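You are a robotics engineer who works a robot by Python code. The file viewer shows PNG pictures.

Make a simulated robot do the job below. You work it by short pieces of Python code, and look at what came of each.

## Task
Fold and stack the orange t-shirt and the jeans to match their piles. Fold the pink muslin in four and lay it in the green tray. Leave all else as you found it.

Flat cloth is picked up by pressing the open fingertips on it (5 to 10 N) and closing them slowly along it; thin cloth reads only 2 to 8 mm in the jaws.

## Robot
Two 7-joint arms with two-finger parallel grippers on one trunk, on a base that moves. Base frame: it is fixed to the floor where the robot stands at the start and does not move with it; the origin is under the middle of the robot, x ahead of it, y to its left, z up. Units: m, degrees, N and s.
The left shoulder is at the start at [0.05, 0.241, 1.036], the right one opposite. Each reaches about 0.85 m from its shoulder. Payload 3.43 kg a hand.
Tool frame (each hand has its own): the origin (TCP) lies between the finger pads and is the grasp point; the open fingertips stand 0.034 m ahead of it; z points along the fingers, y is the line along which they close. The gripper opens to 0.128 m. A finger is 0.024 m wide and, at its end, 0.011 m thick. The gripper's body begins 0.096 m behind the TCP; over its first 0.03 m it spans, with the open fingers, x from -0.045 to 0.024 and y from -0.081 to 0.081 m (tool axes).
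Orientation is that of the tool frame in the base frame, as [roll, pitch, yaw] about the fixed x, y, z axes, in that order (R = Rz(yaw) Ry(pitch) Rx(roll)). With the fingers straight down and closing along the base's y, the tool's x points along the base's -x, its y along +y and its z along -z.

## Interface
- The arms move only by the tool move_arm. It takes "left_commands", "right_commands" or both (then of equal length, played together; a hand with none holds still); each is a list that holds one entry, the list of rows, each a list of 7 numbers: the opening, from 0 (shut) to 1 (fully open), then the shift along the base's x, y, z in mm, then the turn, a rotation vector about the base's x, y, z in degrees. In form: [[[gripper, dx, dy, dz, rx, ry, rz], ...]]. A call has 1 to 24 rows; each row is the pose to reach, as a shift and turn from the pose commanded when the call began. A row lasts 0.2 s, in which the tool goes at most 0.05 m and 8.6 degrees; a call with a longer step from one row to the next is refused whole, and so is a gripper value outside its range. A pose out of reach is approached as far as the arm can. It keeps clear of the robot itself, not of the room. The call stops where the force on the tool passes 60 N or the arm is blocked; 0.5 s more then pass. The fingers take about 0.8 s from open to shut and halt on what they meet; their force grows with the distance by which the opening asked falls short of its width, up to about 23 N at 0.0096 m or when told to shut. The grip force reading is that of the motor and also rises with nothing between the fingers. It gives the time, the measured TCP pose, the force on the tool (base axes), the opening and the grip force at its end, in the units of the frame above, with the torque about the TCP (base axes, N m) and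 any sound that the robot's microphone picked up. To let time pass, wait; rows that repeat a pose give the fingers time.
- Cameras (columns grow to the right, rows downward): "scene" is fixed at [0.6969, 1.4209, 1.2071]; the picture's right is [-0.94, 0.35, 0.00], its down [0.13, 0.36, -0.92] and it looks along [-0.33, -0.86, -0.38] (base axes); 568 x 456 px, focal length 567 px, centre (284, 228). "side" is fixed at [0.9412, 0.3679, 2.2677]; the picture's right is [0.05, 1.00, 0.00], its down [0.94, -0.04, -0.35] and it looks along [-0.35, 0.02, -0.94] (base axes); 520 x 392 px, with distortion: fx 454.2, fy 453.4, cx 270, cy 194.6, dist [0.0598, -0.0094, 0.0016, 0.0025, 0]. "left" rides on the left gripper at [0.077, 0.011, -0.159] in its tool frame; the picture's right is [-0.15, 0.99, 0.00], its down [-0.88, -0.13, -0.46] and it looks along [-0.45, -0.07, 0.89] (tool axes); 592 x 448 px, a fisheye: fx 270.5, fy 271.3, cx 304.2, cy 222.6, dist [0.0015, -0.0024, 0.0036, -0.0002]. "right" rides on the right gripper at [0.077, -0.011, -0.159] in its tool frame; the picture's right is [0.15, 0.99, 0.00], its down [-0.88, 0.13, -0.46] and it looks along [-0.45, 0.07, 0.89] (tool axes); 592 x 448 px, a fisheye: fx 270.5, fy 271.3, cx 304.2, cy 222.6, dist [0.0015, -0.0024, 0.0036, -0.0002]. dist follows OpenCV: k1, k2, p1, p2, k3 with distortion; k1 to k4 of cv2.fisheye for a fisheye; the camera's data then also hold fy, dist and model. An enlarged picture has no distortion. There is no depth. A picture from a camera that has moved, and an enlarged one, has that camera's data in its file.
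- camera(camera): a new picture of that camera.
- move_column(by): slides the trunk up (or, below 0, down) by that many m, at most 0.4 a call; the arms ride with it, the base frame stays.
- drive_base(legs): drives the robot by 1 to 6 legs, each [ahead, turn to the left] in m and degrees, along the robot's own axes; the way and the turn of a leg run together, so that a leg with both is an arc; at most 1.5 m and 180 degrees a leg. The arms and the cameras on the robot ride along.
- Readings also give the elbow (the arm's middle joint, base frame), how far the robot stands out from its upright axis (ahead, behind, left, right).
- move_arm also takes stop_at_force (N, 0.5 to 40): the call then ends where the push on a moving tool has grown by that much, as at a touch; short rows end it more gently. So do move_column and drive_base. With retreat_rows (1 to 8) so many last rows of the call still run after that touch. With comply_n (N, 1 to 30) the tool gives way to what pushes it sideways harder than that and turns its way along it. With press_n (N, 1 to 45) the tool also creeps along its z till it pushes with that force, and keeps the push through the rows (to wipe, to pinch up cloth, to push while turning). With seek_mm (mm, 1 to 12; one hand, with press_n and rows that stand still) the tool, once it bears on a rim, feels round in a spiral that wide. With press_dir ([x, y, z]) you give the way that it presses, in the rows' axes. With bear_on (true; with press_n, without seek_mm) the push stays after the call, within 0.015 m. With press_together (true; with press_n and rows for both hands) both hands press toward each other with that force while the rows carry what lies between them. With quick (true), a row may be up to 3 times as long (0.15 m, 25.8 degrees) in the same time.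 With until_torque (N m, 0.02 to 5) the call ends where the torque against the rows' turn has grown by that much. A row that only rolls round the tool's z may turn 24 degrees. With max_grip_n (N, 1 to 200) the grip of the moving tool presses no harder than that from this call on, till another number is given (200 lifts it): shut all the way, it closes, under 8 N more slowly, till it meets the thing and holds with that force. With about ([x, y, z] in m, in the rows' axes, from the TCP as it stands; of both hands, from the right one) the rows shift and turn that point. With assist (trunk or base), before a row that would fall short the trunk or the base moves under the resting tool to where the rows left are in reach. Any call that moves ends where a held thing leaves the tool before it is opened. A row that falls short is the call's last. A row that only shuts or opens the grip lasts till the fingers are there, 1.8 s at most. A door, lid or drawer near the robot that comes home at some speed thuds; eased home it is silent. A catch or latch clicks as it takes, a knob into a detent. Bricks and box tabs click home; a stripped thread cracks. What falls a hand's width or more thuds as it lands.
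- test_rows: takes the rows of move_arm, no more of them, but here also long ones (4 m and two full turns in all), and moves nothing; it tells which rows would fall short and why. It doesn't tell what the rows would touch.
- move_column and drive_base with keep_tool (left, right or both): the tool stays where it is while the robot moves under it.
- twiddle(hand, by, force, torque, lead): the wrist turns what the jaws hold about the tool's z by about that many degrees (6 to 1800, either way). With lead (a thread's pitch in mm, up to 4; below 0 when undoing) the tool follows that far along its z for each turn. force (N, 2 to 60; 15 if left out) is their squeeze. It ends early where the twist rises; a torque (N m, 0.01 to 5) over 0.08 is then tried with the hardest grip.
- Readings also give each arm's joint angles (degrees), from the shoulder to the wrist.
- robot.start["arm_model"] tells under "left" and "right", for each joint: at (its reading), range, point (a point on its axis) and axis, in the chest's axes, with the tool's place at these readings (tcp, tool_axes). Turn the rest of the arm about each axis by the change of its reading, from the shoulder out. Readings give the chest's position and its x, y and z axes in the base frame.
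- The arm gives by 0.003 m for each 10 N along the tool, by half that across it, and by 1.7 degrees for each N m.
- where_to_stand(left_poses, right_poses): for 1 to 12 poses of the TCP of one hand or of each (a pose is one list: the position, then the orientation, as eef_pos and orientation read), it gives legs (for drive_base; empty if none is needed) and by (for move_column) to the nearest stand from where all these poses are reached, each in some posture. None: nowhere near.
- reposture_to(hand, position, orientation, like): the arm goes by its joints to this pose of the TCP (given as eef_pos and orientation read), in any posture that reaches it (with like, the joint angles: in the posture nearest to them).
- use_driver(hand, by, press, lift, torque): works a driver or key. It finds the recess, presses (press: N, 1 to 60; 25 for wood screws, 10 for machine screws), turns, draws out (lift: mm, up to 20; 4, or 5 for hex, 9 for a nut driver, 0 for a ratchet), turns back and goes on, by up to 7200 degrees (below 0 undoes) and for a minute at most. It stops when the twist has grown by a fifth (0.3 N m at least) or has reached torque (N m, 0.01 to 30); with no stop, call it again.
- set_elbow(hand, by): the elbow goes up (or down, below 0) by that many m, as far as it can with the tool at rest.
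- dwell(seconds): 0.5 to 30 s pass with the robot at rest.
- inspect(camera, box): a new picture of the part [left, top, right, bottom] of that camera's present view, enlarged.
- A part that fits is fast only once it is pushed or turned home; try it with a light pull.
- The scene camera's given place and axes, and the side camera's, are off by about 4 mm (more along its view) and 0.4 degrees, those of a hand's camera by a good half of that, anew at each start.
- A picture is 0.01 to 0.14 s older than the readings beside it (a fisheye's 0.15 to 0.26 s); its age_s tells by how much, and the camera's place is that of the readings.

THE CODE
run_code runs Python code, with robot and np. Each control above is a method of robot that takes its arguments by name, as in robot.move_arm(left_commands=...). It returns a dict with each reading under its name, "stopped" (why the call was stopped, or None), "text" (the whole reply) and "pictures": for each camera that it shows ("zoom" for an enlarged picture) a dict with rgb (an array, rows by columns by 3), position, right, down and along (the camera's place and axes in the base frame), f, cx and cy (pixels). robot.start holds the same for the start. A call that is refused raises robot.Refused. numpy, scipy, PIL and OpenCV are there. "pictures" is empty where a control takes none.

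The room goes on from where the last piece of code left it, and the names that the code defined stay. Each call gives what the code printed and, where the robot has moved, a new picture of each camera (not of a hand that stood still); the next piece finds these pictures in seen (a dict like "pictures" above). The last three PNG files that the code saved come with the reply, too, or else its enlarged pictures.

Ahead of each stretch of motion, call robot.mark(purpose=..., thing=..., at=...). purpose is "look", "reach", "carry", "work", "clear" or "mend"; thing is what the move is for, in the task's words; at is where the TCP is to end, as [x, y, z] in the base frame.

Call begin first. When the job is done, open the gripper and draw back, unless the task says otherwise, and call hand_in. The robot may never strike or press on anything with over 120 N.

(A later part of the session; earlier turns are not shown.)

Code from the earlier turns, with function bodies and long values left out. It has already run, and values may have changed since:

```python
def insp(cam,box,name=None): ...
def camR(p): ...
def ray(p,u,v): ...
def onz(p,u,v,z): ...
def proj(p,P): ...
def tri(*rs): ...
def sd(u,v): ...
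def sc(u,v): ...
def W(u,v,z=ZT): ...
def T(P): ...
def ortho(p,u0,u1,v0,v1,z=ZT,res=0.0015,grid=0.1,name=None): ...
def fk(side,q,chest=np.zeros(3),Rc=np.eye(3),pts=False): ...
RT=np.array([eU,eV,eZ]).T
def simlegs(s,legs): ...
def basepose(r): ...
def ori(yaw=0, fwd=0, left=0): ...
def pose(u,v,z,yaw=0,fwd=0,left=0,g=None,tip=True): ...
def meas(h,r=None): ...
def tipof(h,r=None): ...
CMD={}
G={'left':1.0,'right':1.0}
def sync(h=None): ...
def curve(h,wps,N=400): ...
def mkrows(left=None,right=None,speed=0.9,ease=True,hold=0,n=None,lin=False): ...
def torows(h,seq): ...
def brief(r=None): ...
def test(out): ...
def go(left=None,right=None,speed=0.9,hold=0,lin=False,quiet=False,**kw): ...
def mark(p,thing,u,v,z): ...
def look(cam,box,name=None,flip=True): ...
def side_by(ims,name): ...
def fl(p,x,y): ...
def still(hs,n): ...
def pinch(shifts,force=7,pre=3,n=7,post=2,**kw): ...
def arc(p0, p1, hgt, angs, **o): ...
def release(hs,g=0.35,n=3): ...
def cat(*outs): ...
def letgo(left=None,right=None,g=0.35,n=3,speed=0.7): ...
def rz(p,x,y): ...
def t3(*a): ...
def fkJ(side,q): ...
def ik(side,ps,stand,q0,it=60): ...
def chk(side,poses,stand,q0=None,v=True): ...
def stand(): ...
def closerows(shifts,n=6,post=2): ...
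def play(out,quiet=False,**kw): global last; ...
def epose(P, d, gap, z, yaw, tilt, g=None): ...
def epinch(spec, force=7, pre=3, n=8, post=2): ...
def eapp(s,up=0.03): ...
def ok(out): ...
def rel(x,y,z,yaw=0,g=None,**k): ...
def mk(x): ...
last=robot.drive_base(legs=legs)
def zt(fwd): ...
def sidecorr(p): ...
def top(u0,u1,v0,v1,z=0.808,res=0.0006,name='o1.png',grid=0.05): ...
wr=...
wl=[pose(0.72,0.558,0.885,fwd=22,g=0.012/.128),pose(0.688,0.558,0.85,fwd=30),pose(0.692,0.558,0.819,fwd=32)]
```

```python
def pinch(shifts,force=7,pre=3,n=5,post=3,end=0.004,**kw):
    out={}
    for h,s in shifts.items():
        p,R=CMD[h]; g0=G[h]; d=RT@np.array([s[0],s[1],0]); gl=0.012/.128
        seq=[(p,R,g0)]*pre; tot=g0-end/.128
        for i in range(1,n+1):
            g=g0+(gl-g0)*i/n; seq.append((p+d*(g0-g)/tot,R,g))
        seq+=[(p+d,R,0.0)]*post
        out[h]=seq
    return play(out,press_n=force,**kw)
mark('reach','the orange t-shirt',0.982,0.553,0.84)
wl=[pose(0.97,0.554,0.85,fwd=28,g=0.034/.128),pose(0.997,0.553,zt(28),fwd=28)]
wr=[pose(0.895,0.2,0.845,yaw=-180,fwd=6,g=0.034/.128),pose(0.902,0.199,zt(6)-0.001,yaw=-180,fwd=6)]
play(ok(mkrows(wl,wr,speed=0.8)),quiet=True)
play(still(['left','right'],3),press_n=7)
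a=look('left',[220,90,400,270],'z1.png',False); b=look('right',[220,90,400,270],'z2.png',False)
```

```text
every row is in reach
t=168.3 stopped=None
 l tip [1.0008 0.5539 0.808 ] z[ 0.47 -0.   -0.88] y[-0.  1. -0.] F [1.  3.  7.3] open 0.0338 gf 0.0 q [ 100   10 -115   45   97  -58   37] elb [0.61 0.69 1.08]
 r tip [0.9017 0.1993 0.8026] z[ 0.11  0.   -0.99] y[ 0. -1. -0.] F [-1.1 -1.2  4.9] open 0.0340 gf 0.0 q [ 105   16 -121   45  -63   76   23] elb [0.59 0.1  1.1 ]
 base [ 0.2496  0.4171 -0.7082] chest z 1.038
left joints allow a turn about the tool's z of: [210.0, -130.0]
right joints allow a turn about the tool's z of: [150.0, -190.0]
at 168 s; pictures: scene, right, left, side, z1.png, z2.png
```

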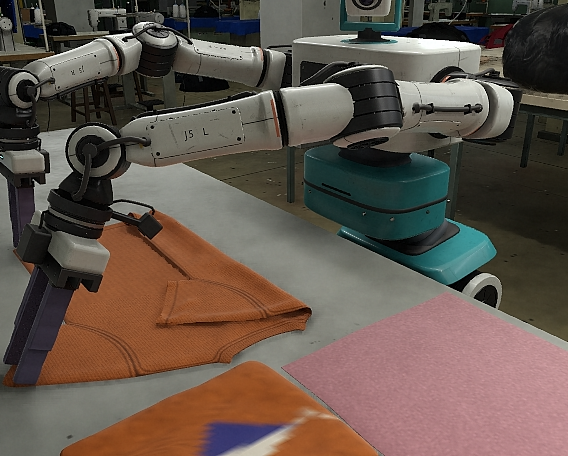

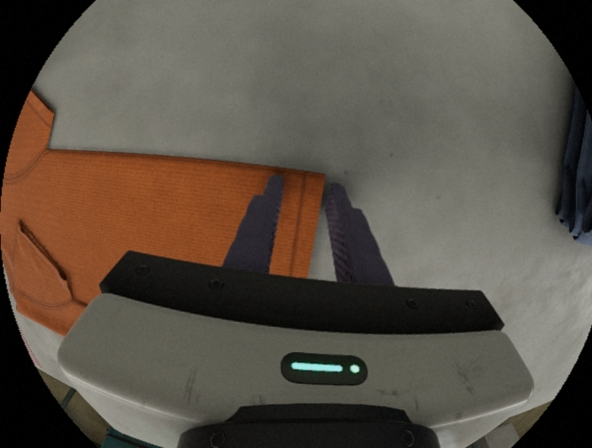

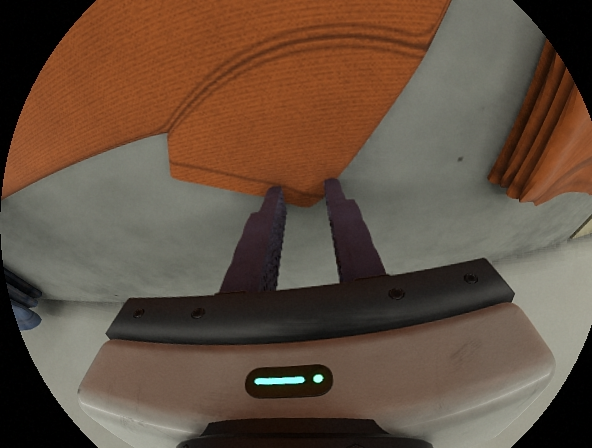

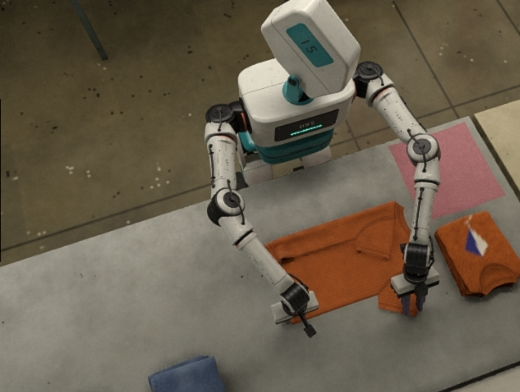

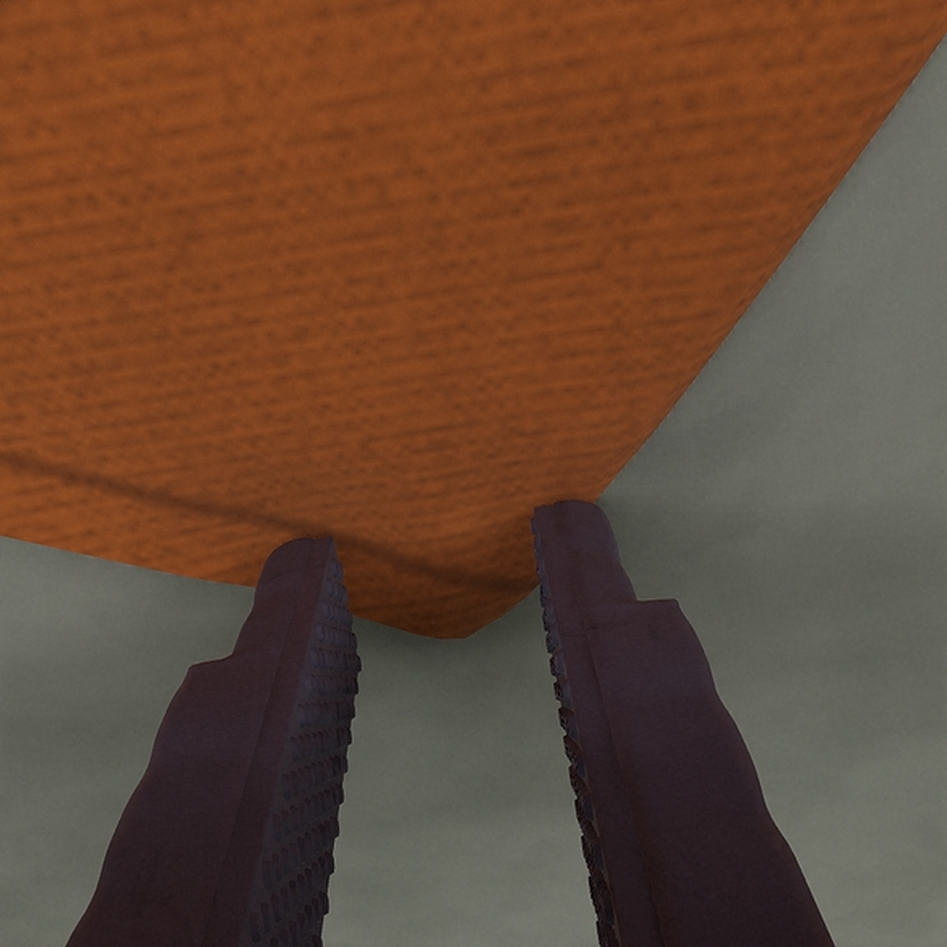

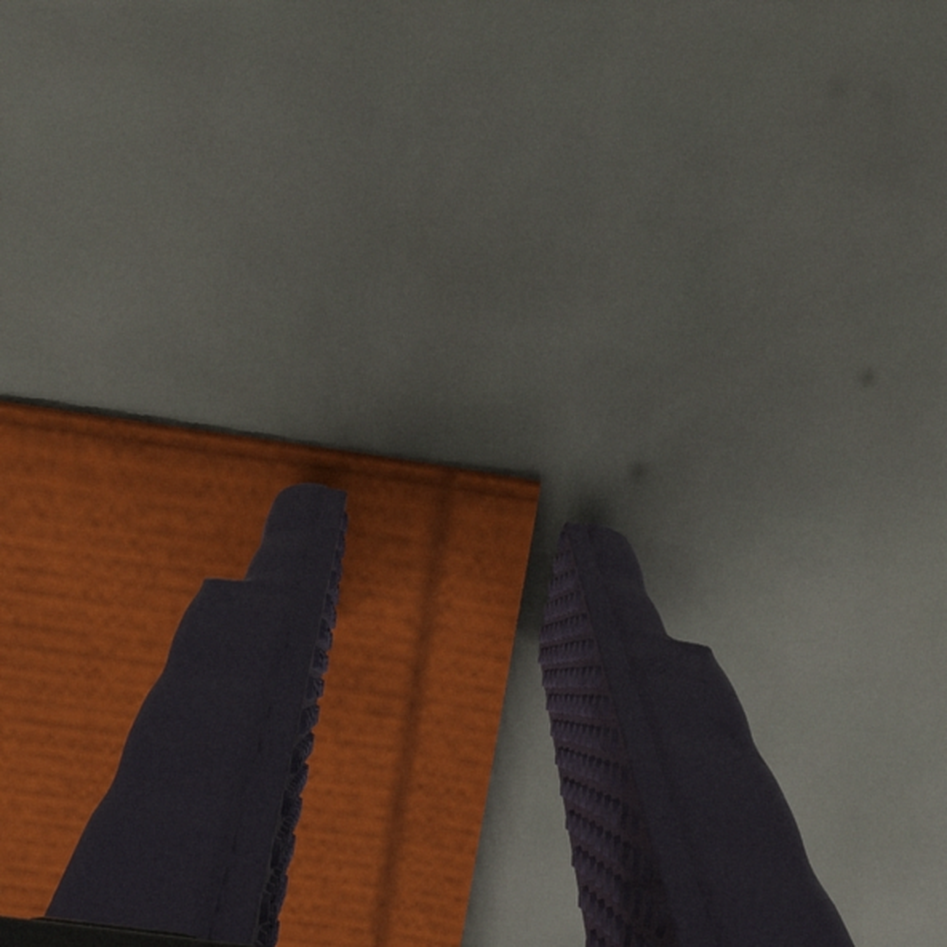

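```python
pinch({'left':(0,0),'right':(0,0.014)},force=7,pre=1)
assert last['left_opening']>0.0015 and last['right_opening']>0.0015
mark('work','the orange t-shirt',0.72,0.553,0.865)
wl=[pose(0.965,0.553,0.85,fwd=28),pose(0.905,0.553,0.90,fwd=28),pose(0.85,0.553,0.925,fwd=32),pose(0.795,0.553,0.888,fwd=42),pose(0.747,0.553,0.846,fwd=50)]
wr=[pose(0.892,0.213,0.825,yaw=-180,fwd=8),pose(0.872,0.213,0.844,yaw=-180,fwd=16),pose(0.85,0.213,0.85,yaw=-180,fwd=28),pose(0.828,0.213,0.842,yaw=-180,fwd=42),pose(0.808,0.213,0.829,yaw=-180,fwd=54)]
play(ok(mkrows(wl,wr,speed=0.55)))
top(0.55,1.06,0.12,0.76)
Zs=look('scene',[60,160,340,380],'z3.png')
```

```text
t=170.3 stopped=None
 l tip [1.0021 0.5532 0.808 ] z[ 0.48 -0.01 -0.88] y[ 0.    1.   -0.01] F [0.1 2.5 7.7] open 0.0040 gf 3.8 q [ 100   10 -115   44   97  -57   36] elb [0.61 0.69 1.08]
 r tip [0.9026 0.212  0.8026] z[ 0.11 -0.   -0.99] y[-0. -1. -0.] F [-0.6 -2.5  7. ] open 0.0050 gf 6.5 q [ 104   15 -121   45  -63   76   24] elb [0.59 0.11 1.1 ]
 base [ 0.249   0.4169 -0.7137] chest z 1.038
left joints allow a turn about the tool's z of: [200.0, -140.0]
right joints allow a turn about the tool's z of: [150.0, -190.0]
every row is in reach
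t=173.6 stopped=None
 l tip [0.7457 0.5534 0.8419] z[ 0.76 -0.01 -0.65] y[ 0.  1. -0.] F [ 4.   3.  -2.2] open 0.0040 gf 4.1 q [ 122   34 -127  138   43  -73  117] elb [0.54 0.81 1.17]
 r tip [0.8079 0.2145 0.8279] z[ 0.81 -0.   -0.58] y[-0. -1. -0.] F [-0.3 -0.5  0.4] open 0.0048 gf 6.0 q [ 112   48 -126  129 -150   66  103] elb [ 0.5  -0.05  1.11]
 base [ 0.2505  0.4171 -0.7082] chest z 1.037
left joints allow a turn about the tool's z of: [310.0, -160.0]
right joints allow a turn about the tool's z of: [120.0, -290.0]
at 174 s; pictures: scene, right, left, side, o1.png, z3.png
```

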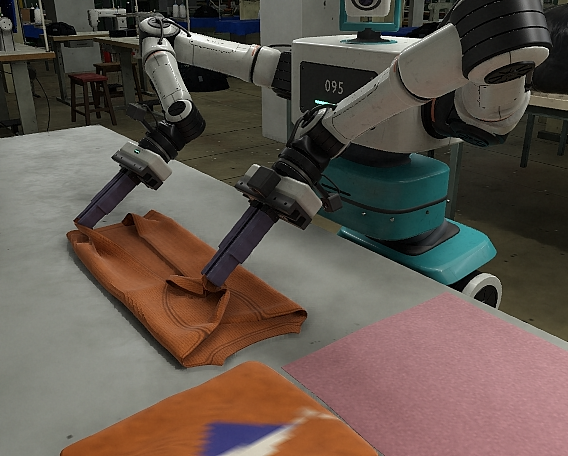

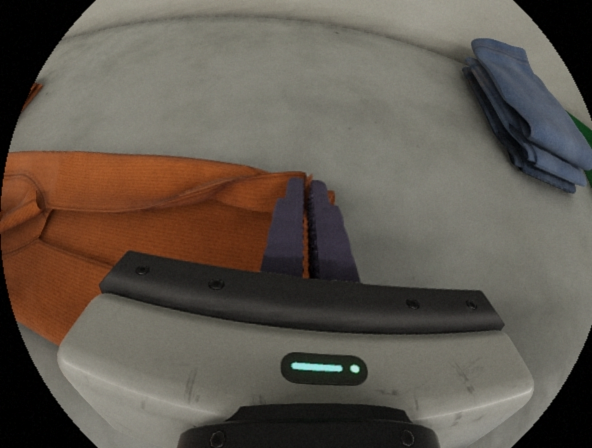

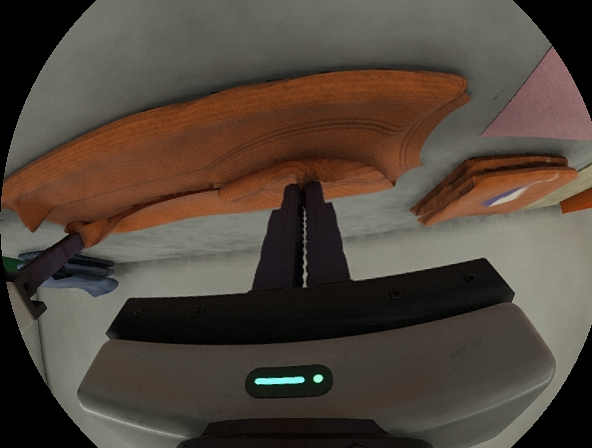

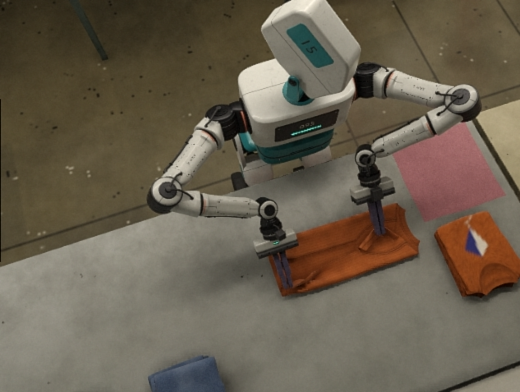

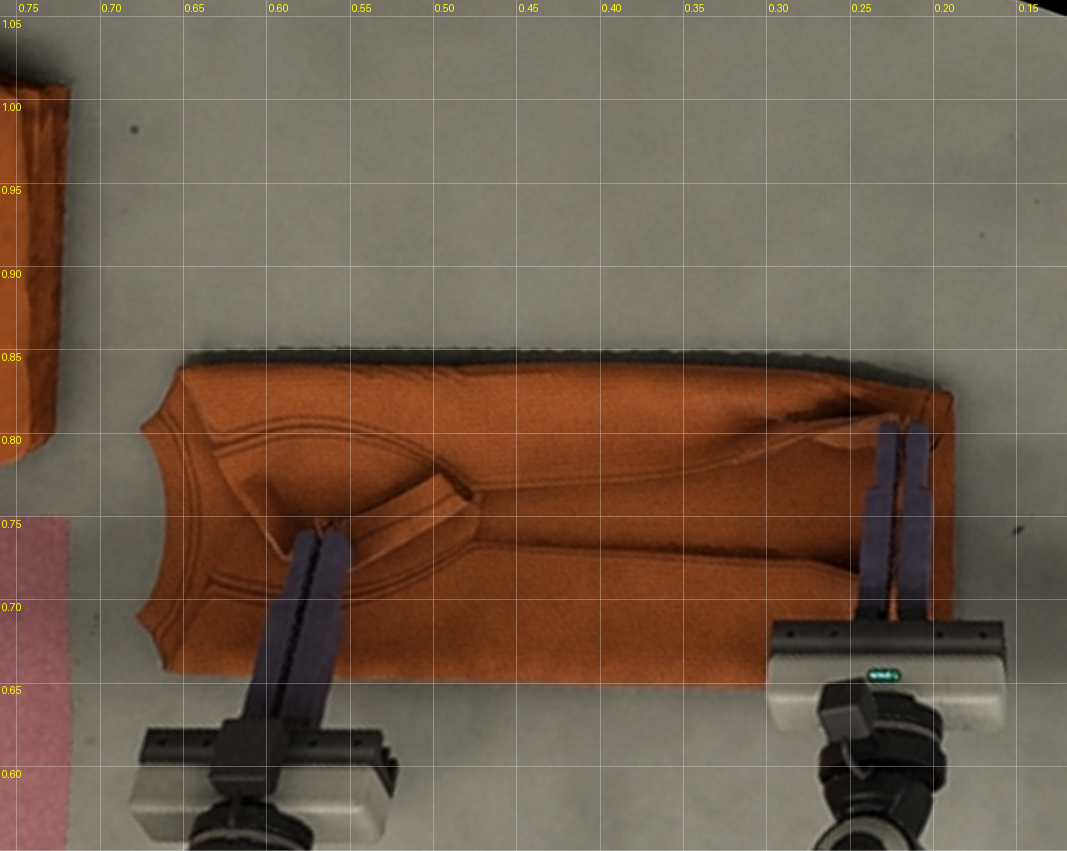

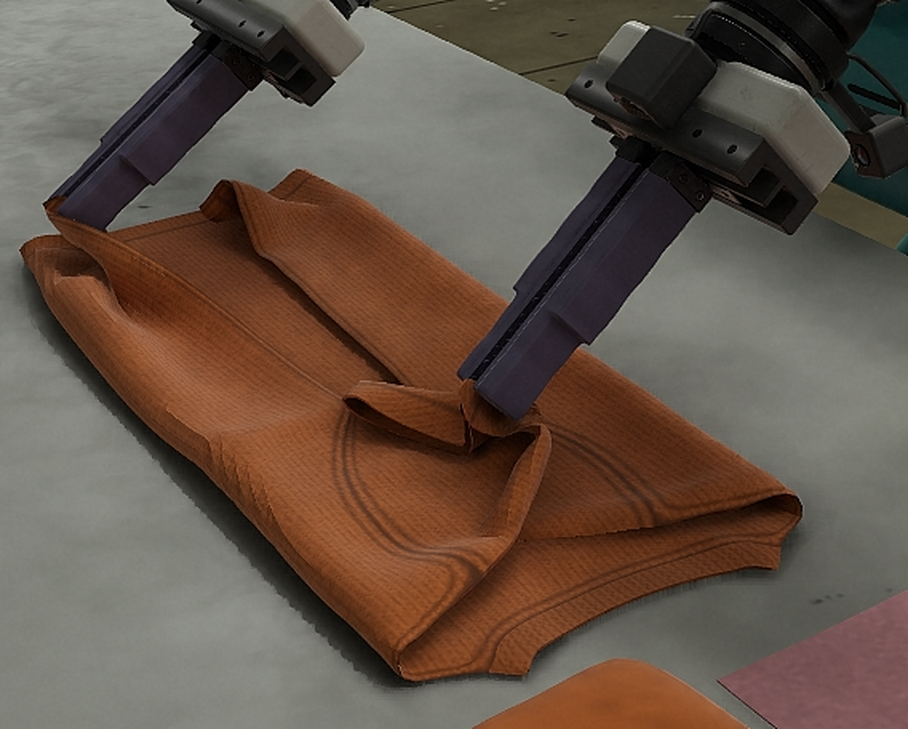

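```python
sync()
mark('clear','the orange t-shirt',0.77,0.553,0.91)
wl=[pose(0.741,0.553,0.843,fwd=49,g=0.022/.128),pose(0.738,0.553,0.844,fwd=48,g=0.03/.128)]
wr=[pose(0.804,0.213,0.828,yaw=-180,fwd=52,g=0.022/.128),pose(0.80,0.213,0.827,yaw=-180,fwd=50,g=0.025/.128)]
o1=mkrows(wl,wr,n=3); play(ok(o1),quiet=True)
wl=[pose(0.735,0.553,0.865,fwd=35),pose(0.76,0.555,0.885,fwd=10,g=0.012/.128)]
wr=[pose(0.765,0.213,0.829,yaw=-180,fwd=35),pose(0.70,0.20,0.875,yaw=-180,fwd=10,g=0.04/.128)]
play(ok(mkrows(wl,wr,speed=0.7)))
top(0.55,1.06,0.12,0.76)
Zl=look('left',[170,60,440,300],'z1.png',True); Zs=look('scene',[60,160,340,380],'z3.png')
```

```text
every row is in reach
every row is in reach
t=177.1 stopped=None
 l tip [0.7597 0.5555 0.8851] z[ 0.18  0.01 -0.98] y[0.   1.   0.01] F [-0.3 -0.3 -2.2] open 0.0112 gf 0.1 q [ 124   31 -115   96  109  -77   60] elb [0.54 0.8  1.18]
 r tip [0.6999 0.1999 0.8756] z[ 0.17 -0.   -0.99] y[ 0. -1.  0.] F [-1.5  0.5 -0.6] open 0.0408 gf 0.1 q [ 128   47 -116  112  -74   78   58] elb [ 0.48 -0.04  1.17]
 base [ 0.2505  0.417  -0.7082] chest z 1.038
left joints allow a turn about the tool's z of: [230.0, -120.0]
right joints allow a turn about the tool's z of: [120.0, -230.0]
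at 177 s; pictures: scene, right, left, side, o1.png, z1.png, z3.png
```

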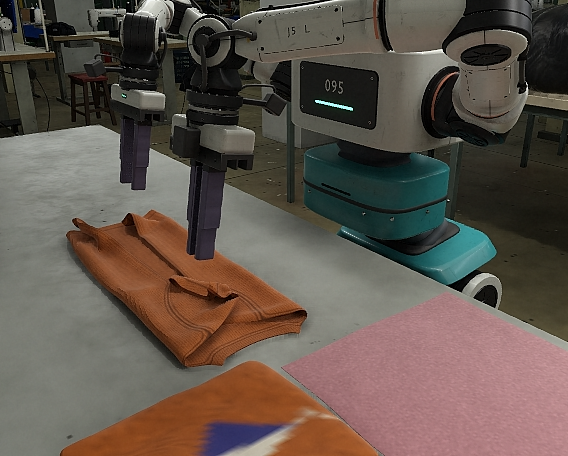

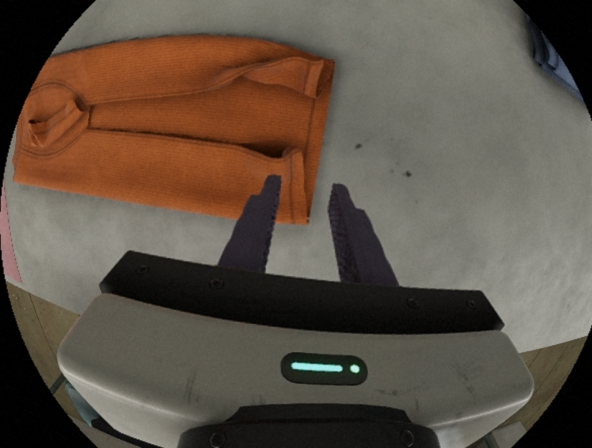

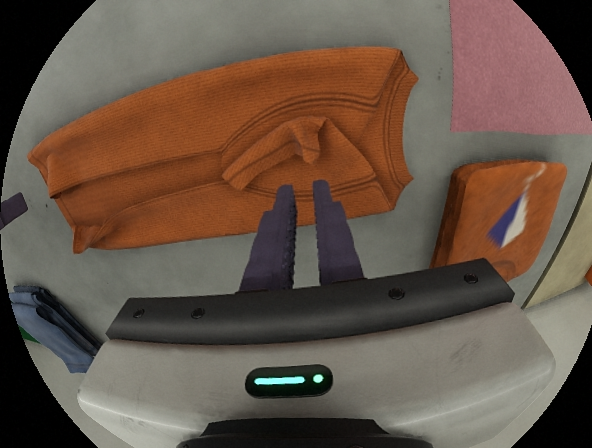

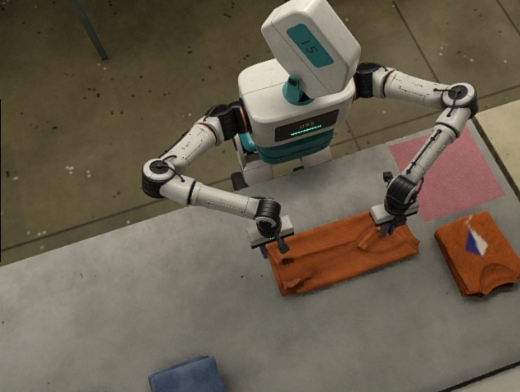

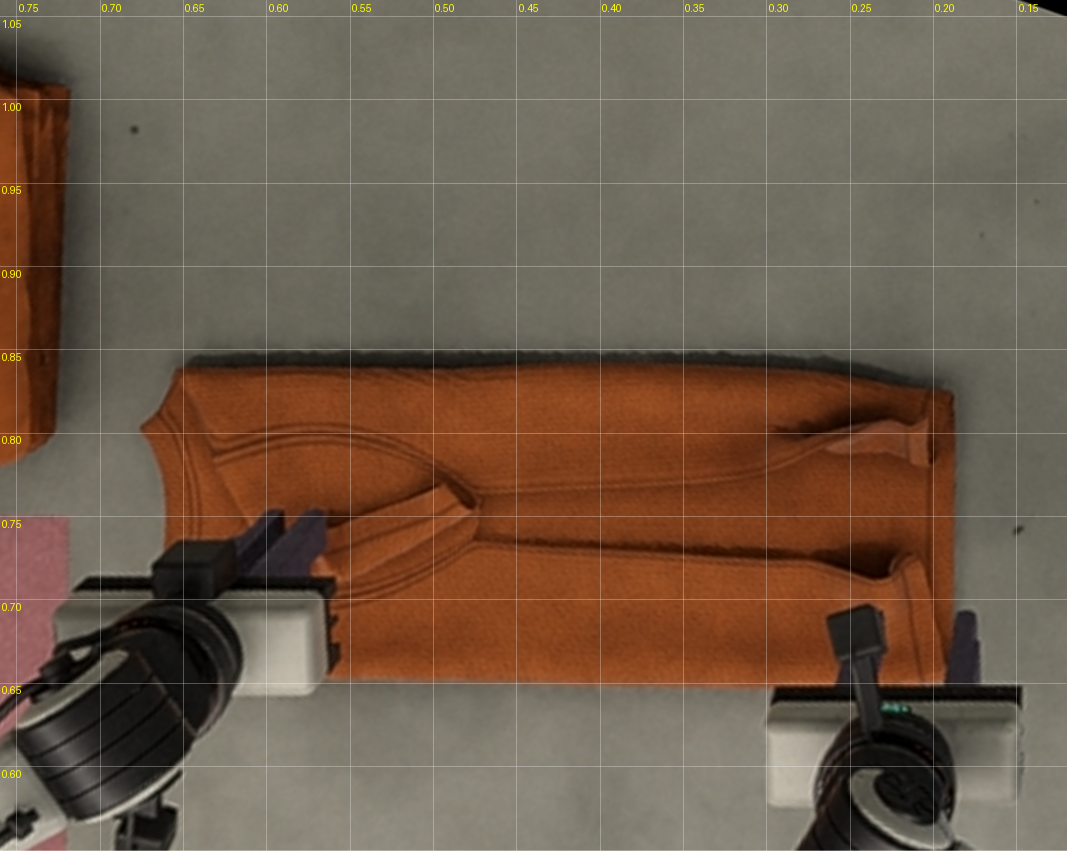

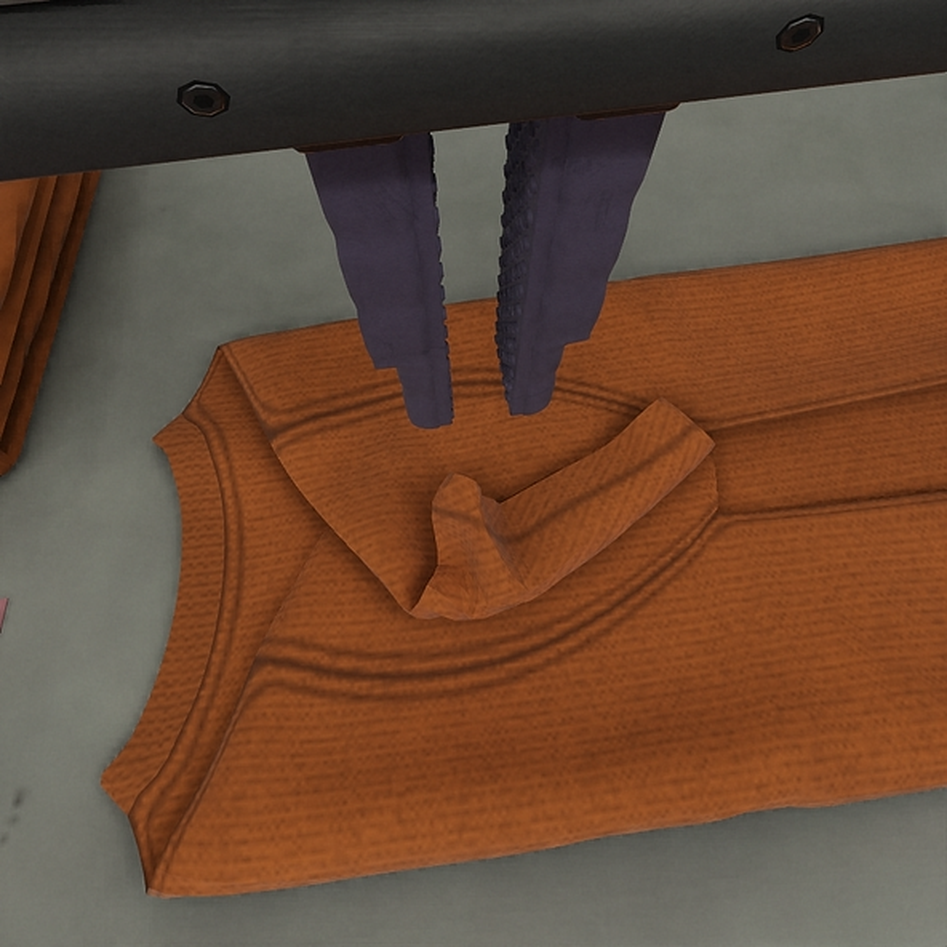

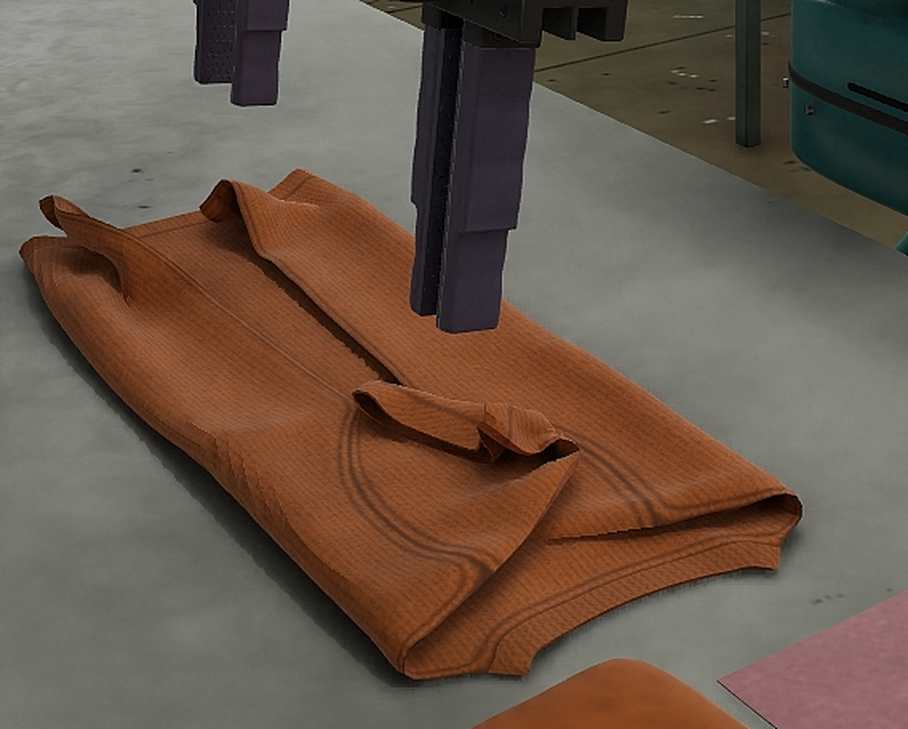

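```python
mark('work','the orange t-shirt',0.68,0.556,0.87)
wl=[pose(0.785,0.558,0.86,fwd=-10),pose(0.783,0.558,0.835,fwd=-20),pose(0.776,0.558,0.822,fwd=-25)]
wr=[pose(0.80,0.212,0.872,yaw=-180,fwd=-3,g=0.012/.128),pose(0.832,0.216,0.85,yaw=-180,fwd=-8),pose(0.829,0.217,0.826,yaw=-180,fwd=-10)]
play(ok(mkrows(wl,wr,speed=0.8)),quiet=True)
wl=[pose(0.725,0.558,0.822,fwd=-27),pose(0.672,0.558,0.824,fwd=-27),pose(0.65,0.556,0.85,fwd=-22),pose(0.665,0.53,0.89,fwd=-10)]
wr=[pose(0.79,0.217,0.819,yaw=-180,fwd=-18),pose(0.755,0.217,0.816,yaw=-180,fwd=-24),pose(0.748,0.215,0.845,yaw=-180,fwd=-20),pose(0.70,0.20,0.885,yaw=-180,fwd=-5)]
play(ok(mkrows(wl,wr,speed=0.45)))
top(0.55,1.06,0.12,0.76)
Zr=look('right',[170,20,400,250],'z1.png',False); Zs=look('scene',[60,160,340,380],'z3.png')
```

```text
every row is in reach
every row is in reach
t=181.6 stopped=None
 l tip [0.6648 0.5303 0.8904] z[-0.17  0.   -0.99] y[0. 1. 0.] F [ 0.2  2.5 -2.1] open 0.0112 gf 0.0 q [ 121   28 -110   95  125  -89   61] elb [0.55 0.78 1.18]
 r tip [0.6997 0.2006 0.8849] z[-0.09  0.   -1.  ] y[ 0. -1. -0.] F [ 0.1  0.7 -0.9] open 0.0124 gf 0.0 q [ 122   40 -113   95  -63   90   48] elb [ 0.51 -0.01  1.16]
 base [ 0.2506  0.4172 -0.7082] chest z 1.037
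left joints allow a turn about the tool's z of: [240.0, -130.0]
right joints allow a turn about the tool's z of: [140.0, -220.0]
at 182 s; pictures: scene, right, left, side, o1.png, z1.png, z3.png
```

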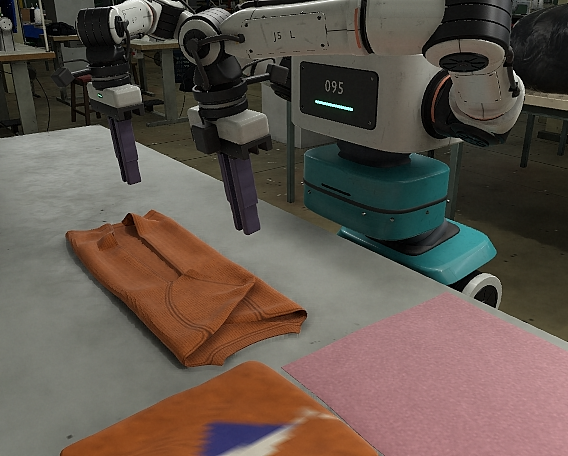

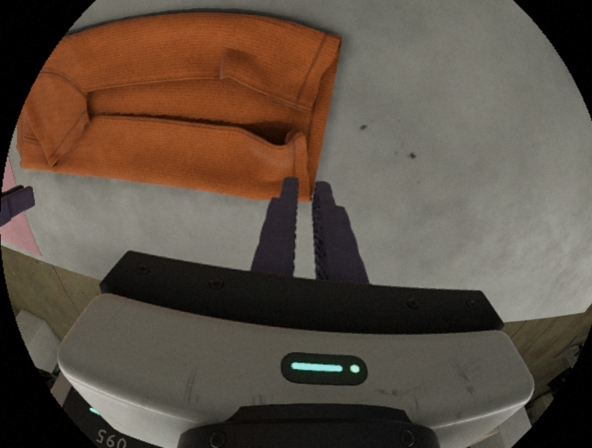

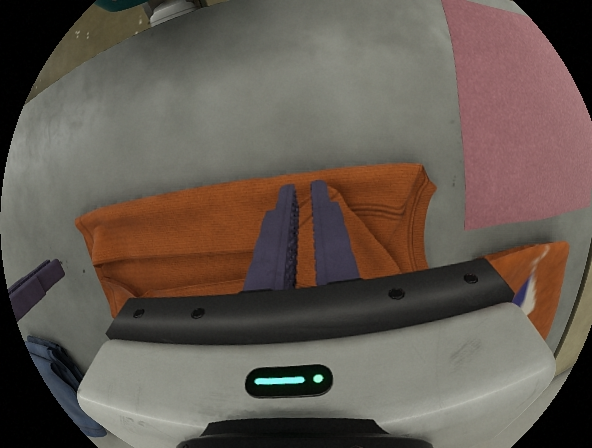

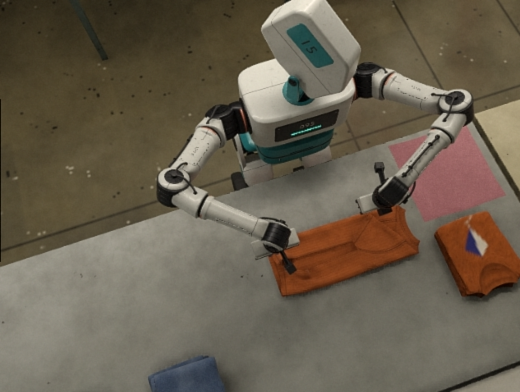

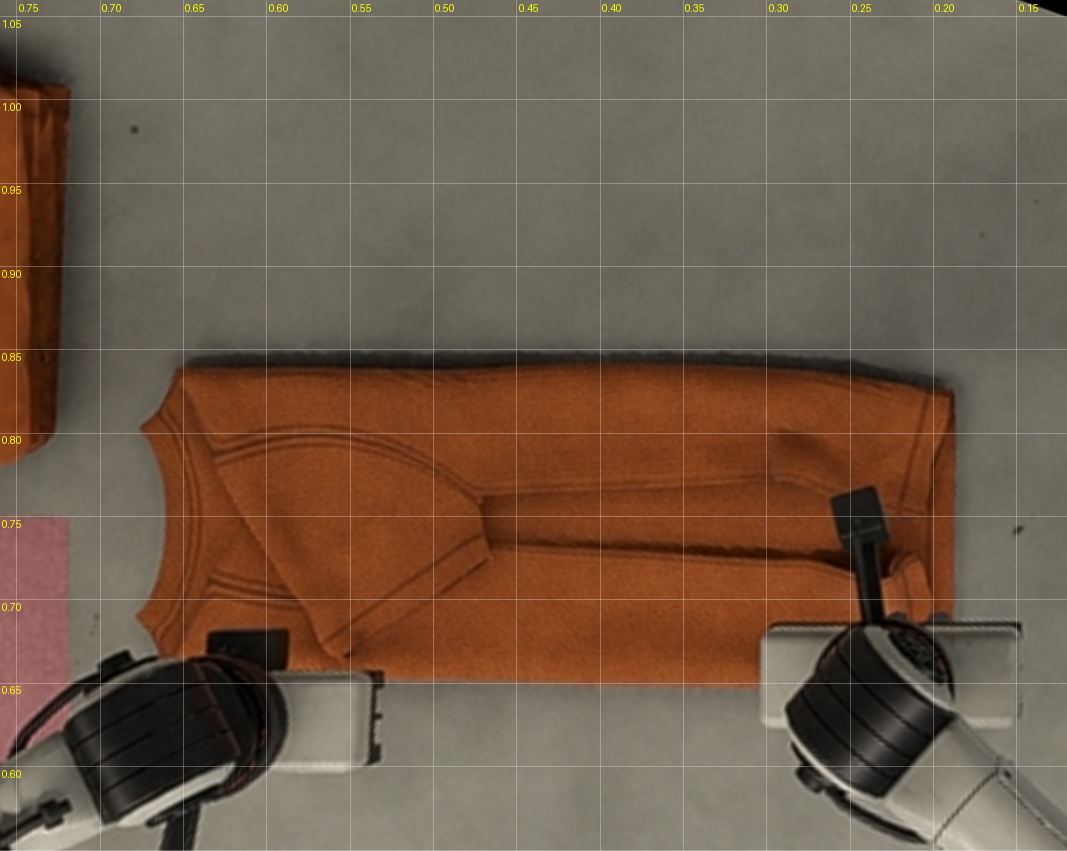

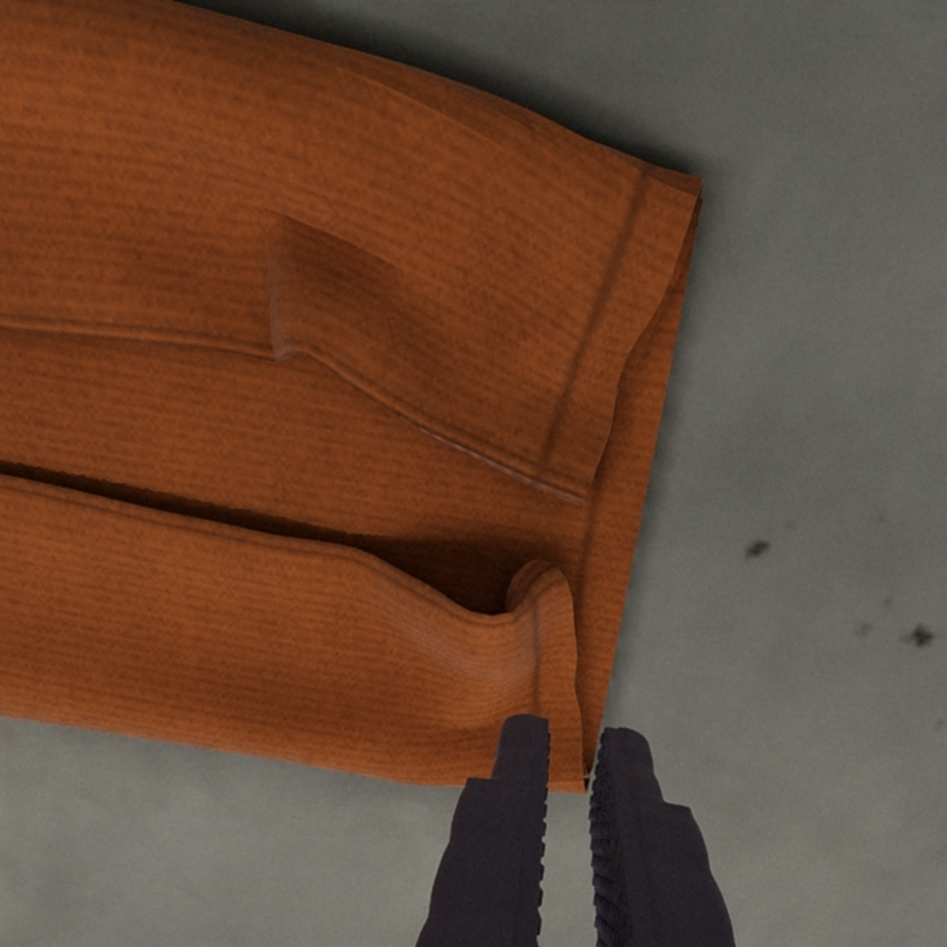

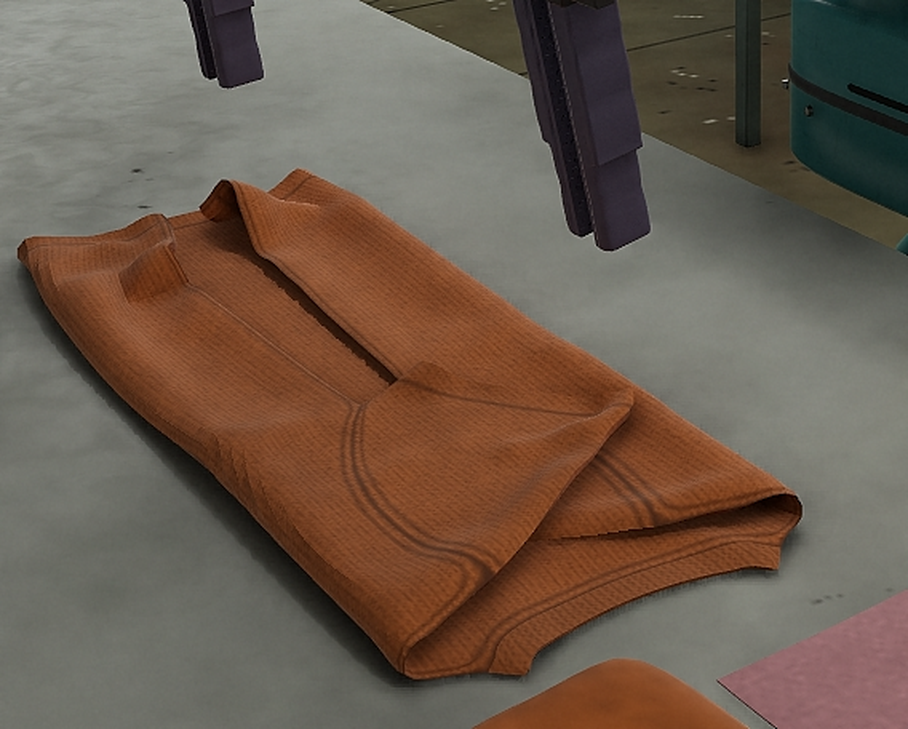

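```python
qL0=[110,10,-110,60,115,-95,-140]
for h in (-15,-22,-28):
    st=(0.25,0.417,h,1.037); print('heading',h)
    chk('left',[pose(0.805,0.20,0.805,yaw=-180,fwd=5,left=2),pose(0.805,0.22,0.805,yaw=-180,fwd=5,left=5),pose(0.81,0.42,0.975,yaw=-180,fwd=8)],st,q0=qL0)
    chk('right',[pose(0.668,0.20,0.805,yaw=-180,fwd=16,left=2),pose(0.672,0.42,0.975,yaw=-180,fwd=18)],st)
for h in (10,18,25):
    st=(0.25,0.417,h,1.037); print('heading',h)
    chk('left',[pose(0.81,0.42,0.975,yaw=-180,fwd=8),pose(0.817,0.615,0.83,yaw=-180,fwd=6,left=-12),pose(0.817,0.64,0.81,yaw=-180,fwd=6,left=-8)],st,q0=qL0)
    chk('right',[pose(0.672,0.42,0.975,yaw=-180,fwd=18),pose(0.68,0.615,0.83,yaw=-180,fwd=16,left=-12),pose(0.68,0.64,0.81,yaw=-180,fwd=16,left=-8)],st)
```

```text
heading -15
   l [  94  -23  -90   17   88  -91 -125] err 5 margin 0 [0.59 0.43 1.06]
   l [  94  -23  -92   17   87  -94 -126] err 1 margin 0 [0.59 0.43 1.06]
   l [ 122   24 -103   75  110  -95 -116] err 0 margin 20 [0.63 0.68 1.19]
   r [ 111   36 -108  116  -91   69   64] err 0 margin 28 [ 0.43 -0.06  1.12]
   r [128  -2 -93  86 -69  83  73] err 0 margin 21 [0.48 0.14 1.23]
heading -22
   l [ 100   -6 -105   41  103  -87 -113] err 0 margin 17 [0.65 0.46 1.08]
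   l [ 100   -4 -104   44  101  -90 -112] err 0 margin 19 [0.65 0.47 1.08]
   l [ 127   34 -109   84  112  -94 -113] err 0 margin 21 [0.65 0.69 1.19]
   r [ 109   27 -107  109  -89   67   60] err 0 margin 35 [ 0.41 -0.04  1.13]
   r [128 -10 -91  80 -68  82  68] err 0 margin 13 [0.45 0.15 1.22]
heading -28
   l [ 103    5 -108   55  105  -85 -105] err 0 margin 28 [0.68 0.47 1.1 ]
   l [ 102    7 -107   57  103  -88 -105] err 0 margin 27 [0.68 0.48 1.1 ]
   l [ 131   43 -111   90  111  -96 -109] err 0 margin 19 [0.66 0.7  1.19]
   r [ 108   19 -106  102  -87   66   55] err 0 margin 41 [ 0.39 -0.03  1.13]
   r [128 -16 -90  74 -68  82  63] err 0 margin 7 [0.43 0.16 1.22]
heading 10
   l [ 116  -21  -98   24  111  -98 -144] err 0 margin 2 [0.53 0.58 1.16]
   l [  99   23  -96   66  106  -80 -148] err 0 margin 24 [0.52 0.81 1.08]
   l [  98   24  -96   66  101  -81 -148] err 0 margin 24 [0.52 0.82 1.07]
   r [ 135   23 -102  108  -66   85   90] err 0 margin 30 [0.56 0.12 1.24]
   r [ 106  -23 -100   58  -85   96   89] err 0 margin 0 [0.58 0.37 1.11]
   r [  95  -23  -90   57 -101   99   89] err 4 margin 0 [0.59 0.37 1.06]
heading 18
   l [ 115  -23  -90   27  105  -95 -144] err 37 margin 0 [0.51 0.61 1.15]
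   l [  96    8  -90   51  103  -84 -155] err 0 margin 17 [0.51 0.78 1.07]
   l [  95    9  -92   51   99  -83 -156] err 0 margin 16 [0.51 0.78 1.06]
   r [ 138   32 -104  115  -66   88   95] err 0 margin 27 [0.6  0.12 1.24]
   r [ 110  -13 -107   69  -78   92   96] err 0 margin 10 [0.61 0.37 1.14]
   r [ 105  -14 -104   68  -85   90   97] err 0 margin 9 [0.62 0.38 1.11]
heading 25
   l [ 117  -23  -92   30  110  -89 -144] err 79 margin 0 [0.48 0.64 1.16]
   l [  96   -8  -89   31  103  -86 -165] err 0 margin 7 [0.49 0.73 1.07]
   l [  94   -7  -89   32   98  -86 -166] err 0 margin 6 [0.49 0.73 1.06]
   r [ 140   40 -105  120  -66   92  100] err 0 margin 23 [0.62 0.12 1.23]
   r [ 113   -5 -110   78  -75   90  101] err 0 margin 18 [0.64 0.38 1.15]
   r [ 109   -5 -108   77  -81   88  103] err 0 margin 18 [0.64 0.39 1.13]
at 182 s; pictures: none, as the robot has not moved
```

```python
brief()
top(0.40,1.25,0.05,1.10,0.805,0.001,'o1.png')
```

```text
t=181.6 stopped=None
 l tip [0.6648 0.5303 0.8904] z[-0.17  0.   -0.99] y[0. 1. 0.] F [ 0.2  2.5 -2.1] open 0.0112 gf 0.0 q [ 121   28 -110   95  125  -89   61] elb [0.55 0.78 1.18]
 r tip [0.6997 0.2006 0.8849] z[-0.09  0.   -1.  ] y[ 0. -1. -0.] F [ 0.1  0.7 -0.9] open 0.0124 gf 0.0 q [ 122   40 -113   95  -63   90   48] elb [ 0.51 -0.01  1.16]
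 base [ 0.2506  0.4172 -0.7082] chest z 1.037
left joints allow a turn about the tool's z of: [240.0, -130.0]
right joints allow a turn about the tool's z of: [140.0, -220.0]
at 182 s; pictures: o1.png
```

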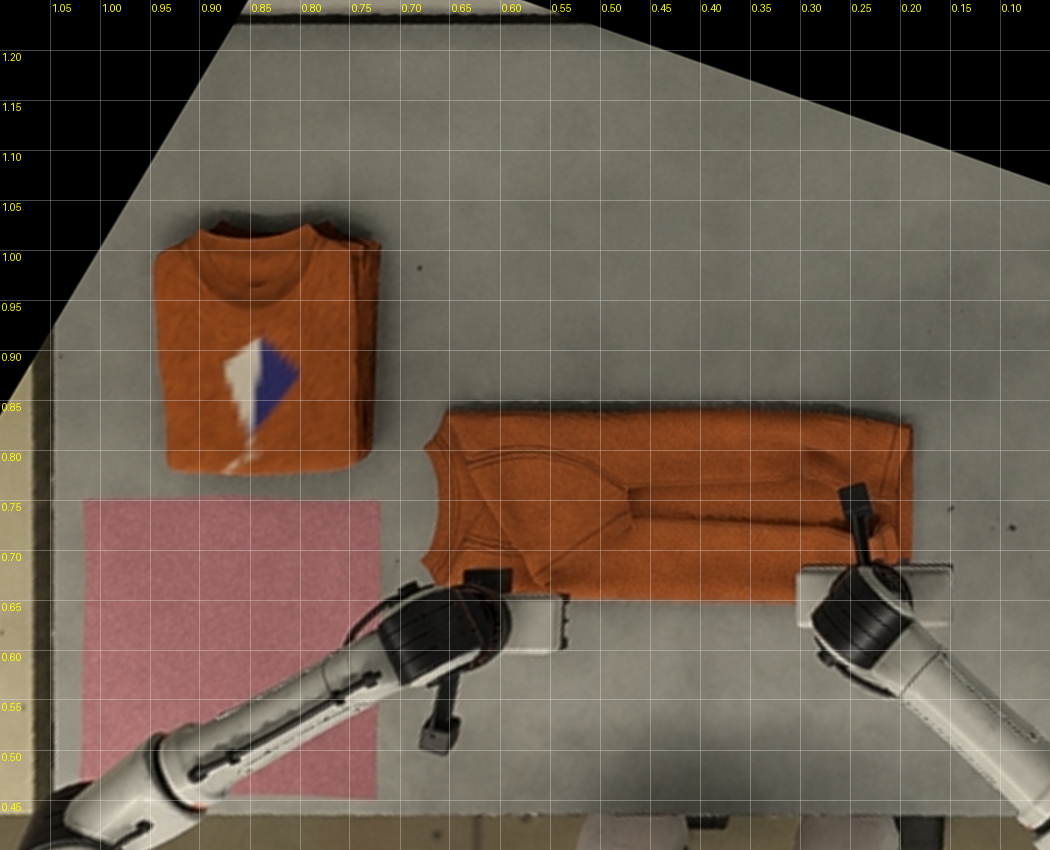

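```python
p=robot.camera(camera='right')['pictures']['right']
from PIL import Image
Image.fromarray(p['rgb']).resize((1184,896),Image.BICUBIC).save('a.png')
ortho(p,0.60,0.88,0.12,0.40,z=0.806,res=0.0004,grid=0.02,name='o2.png')
```

```text
at 182 s; pictures: a.png, o2.png
```

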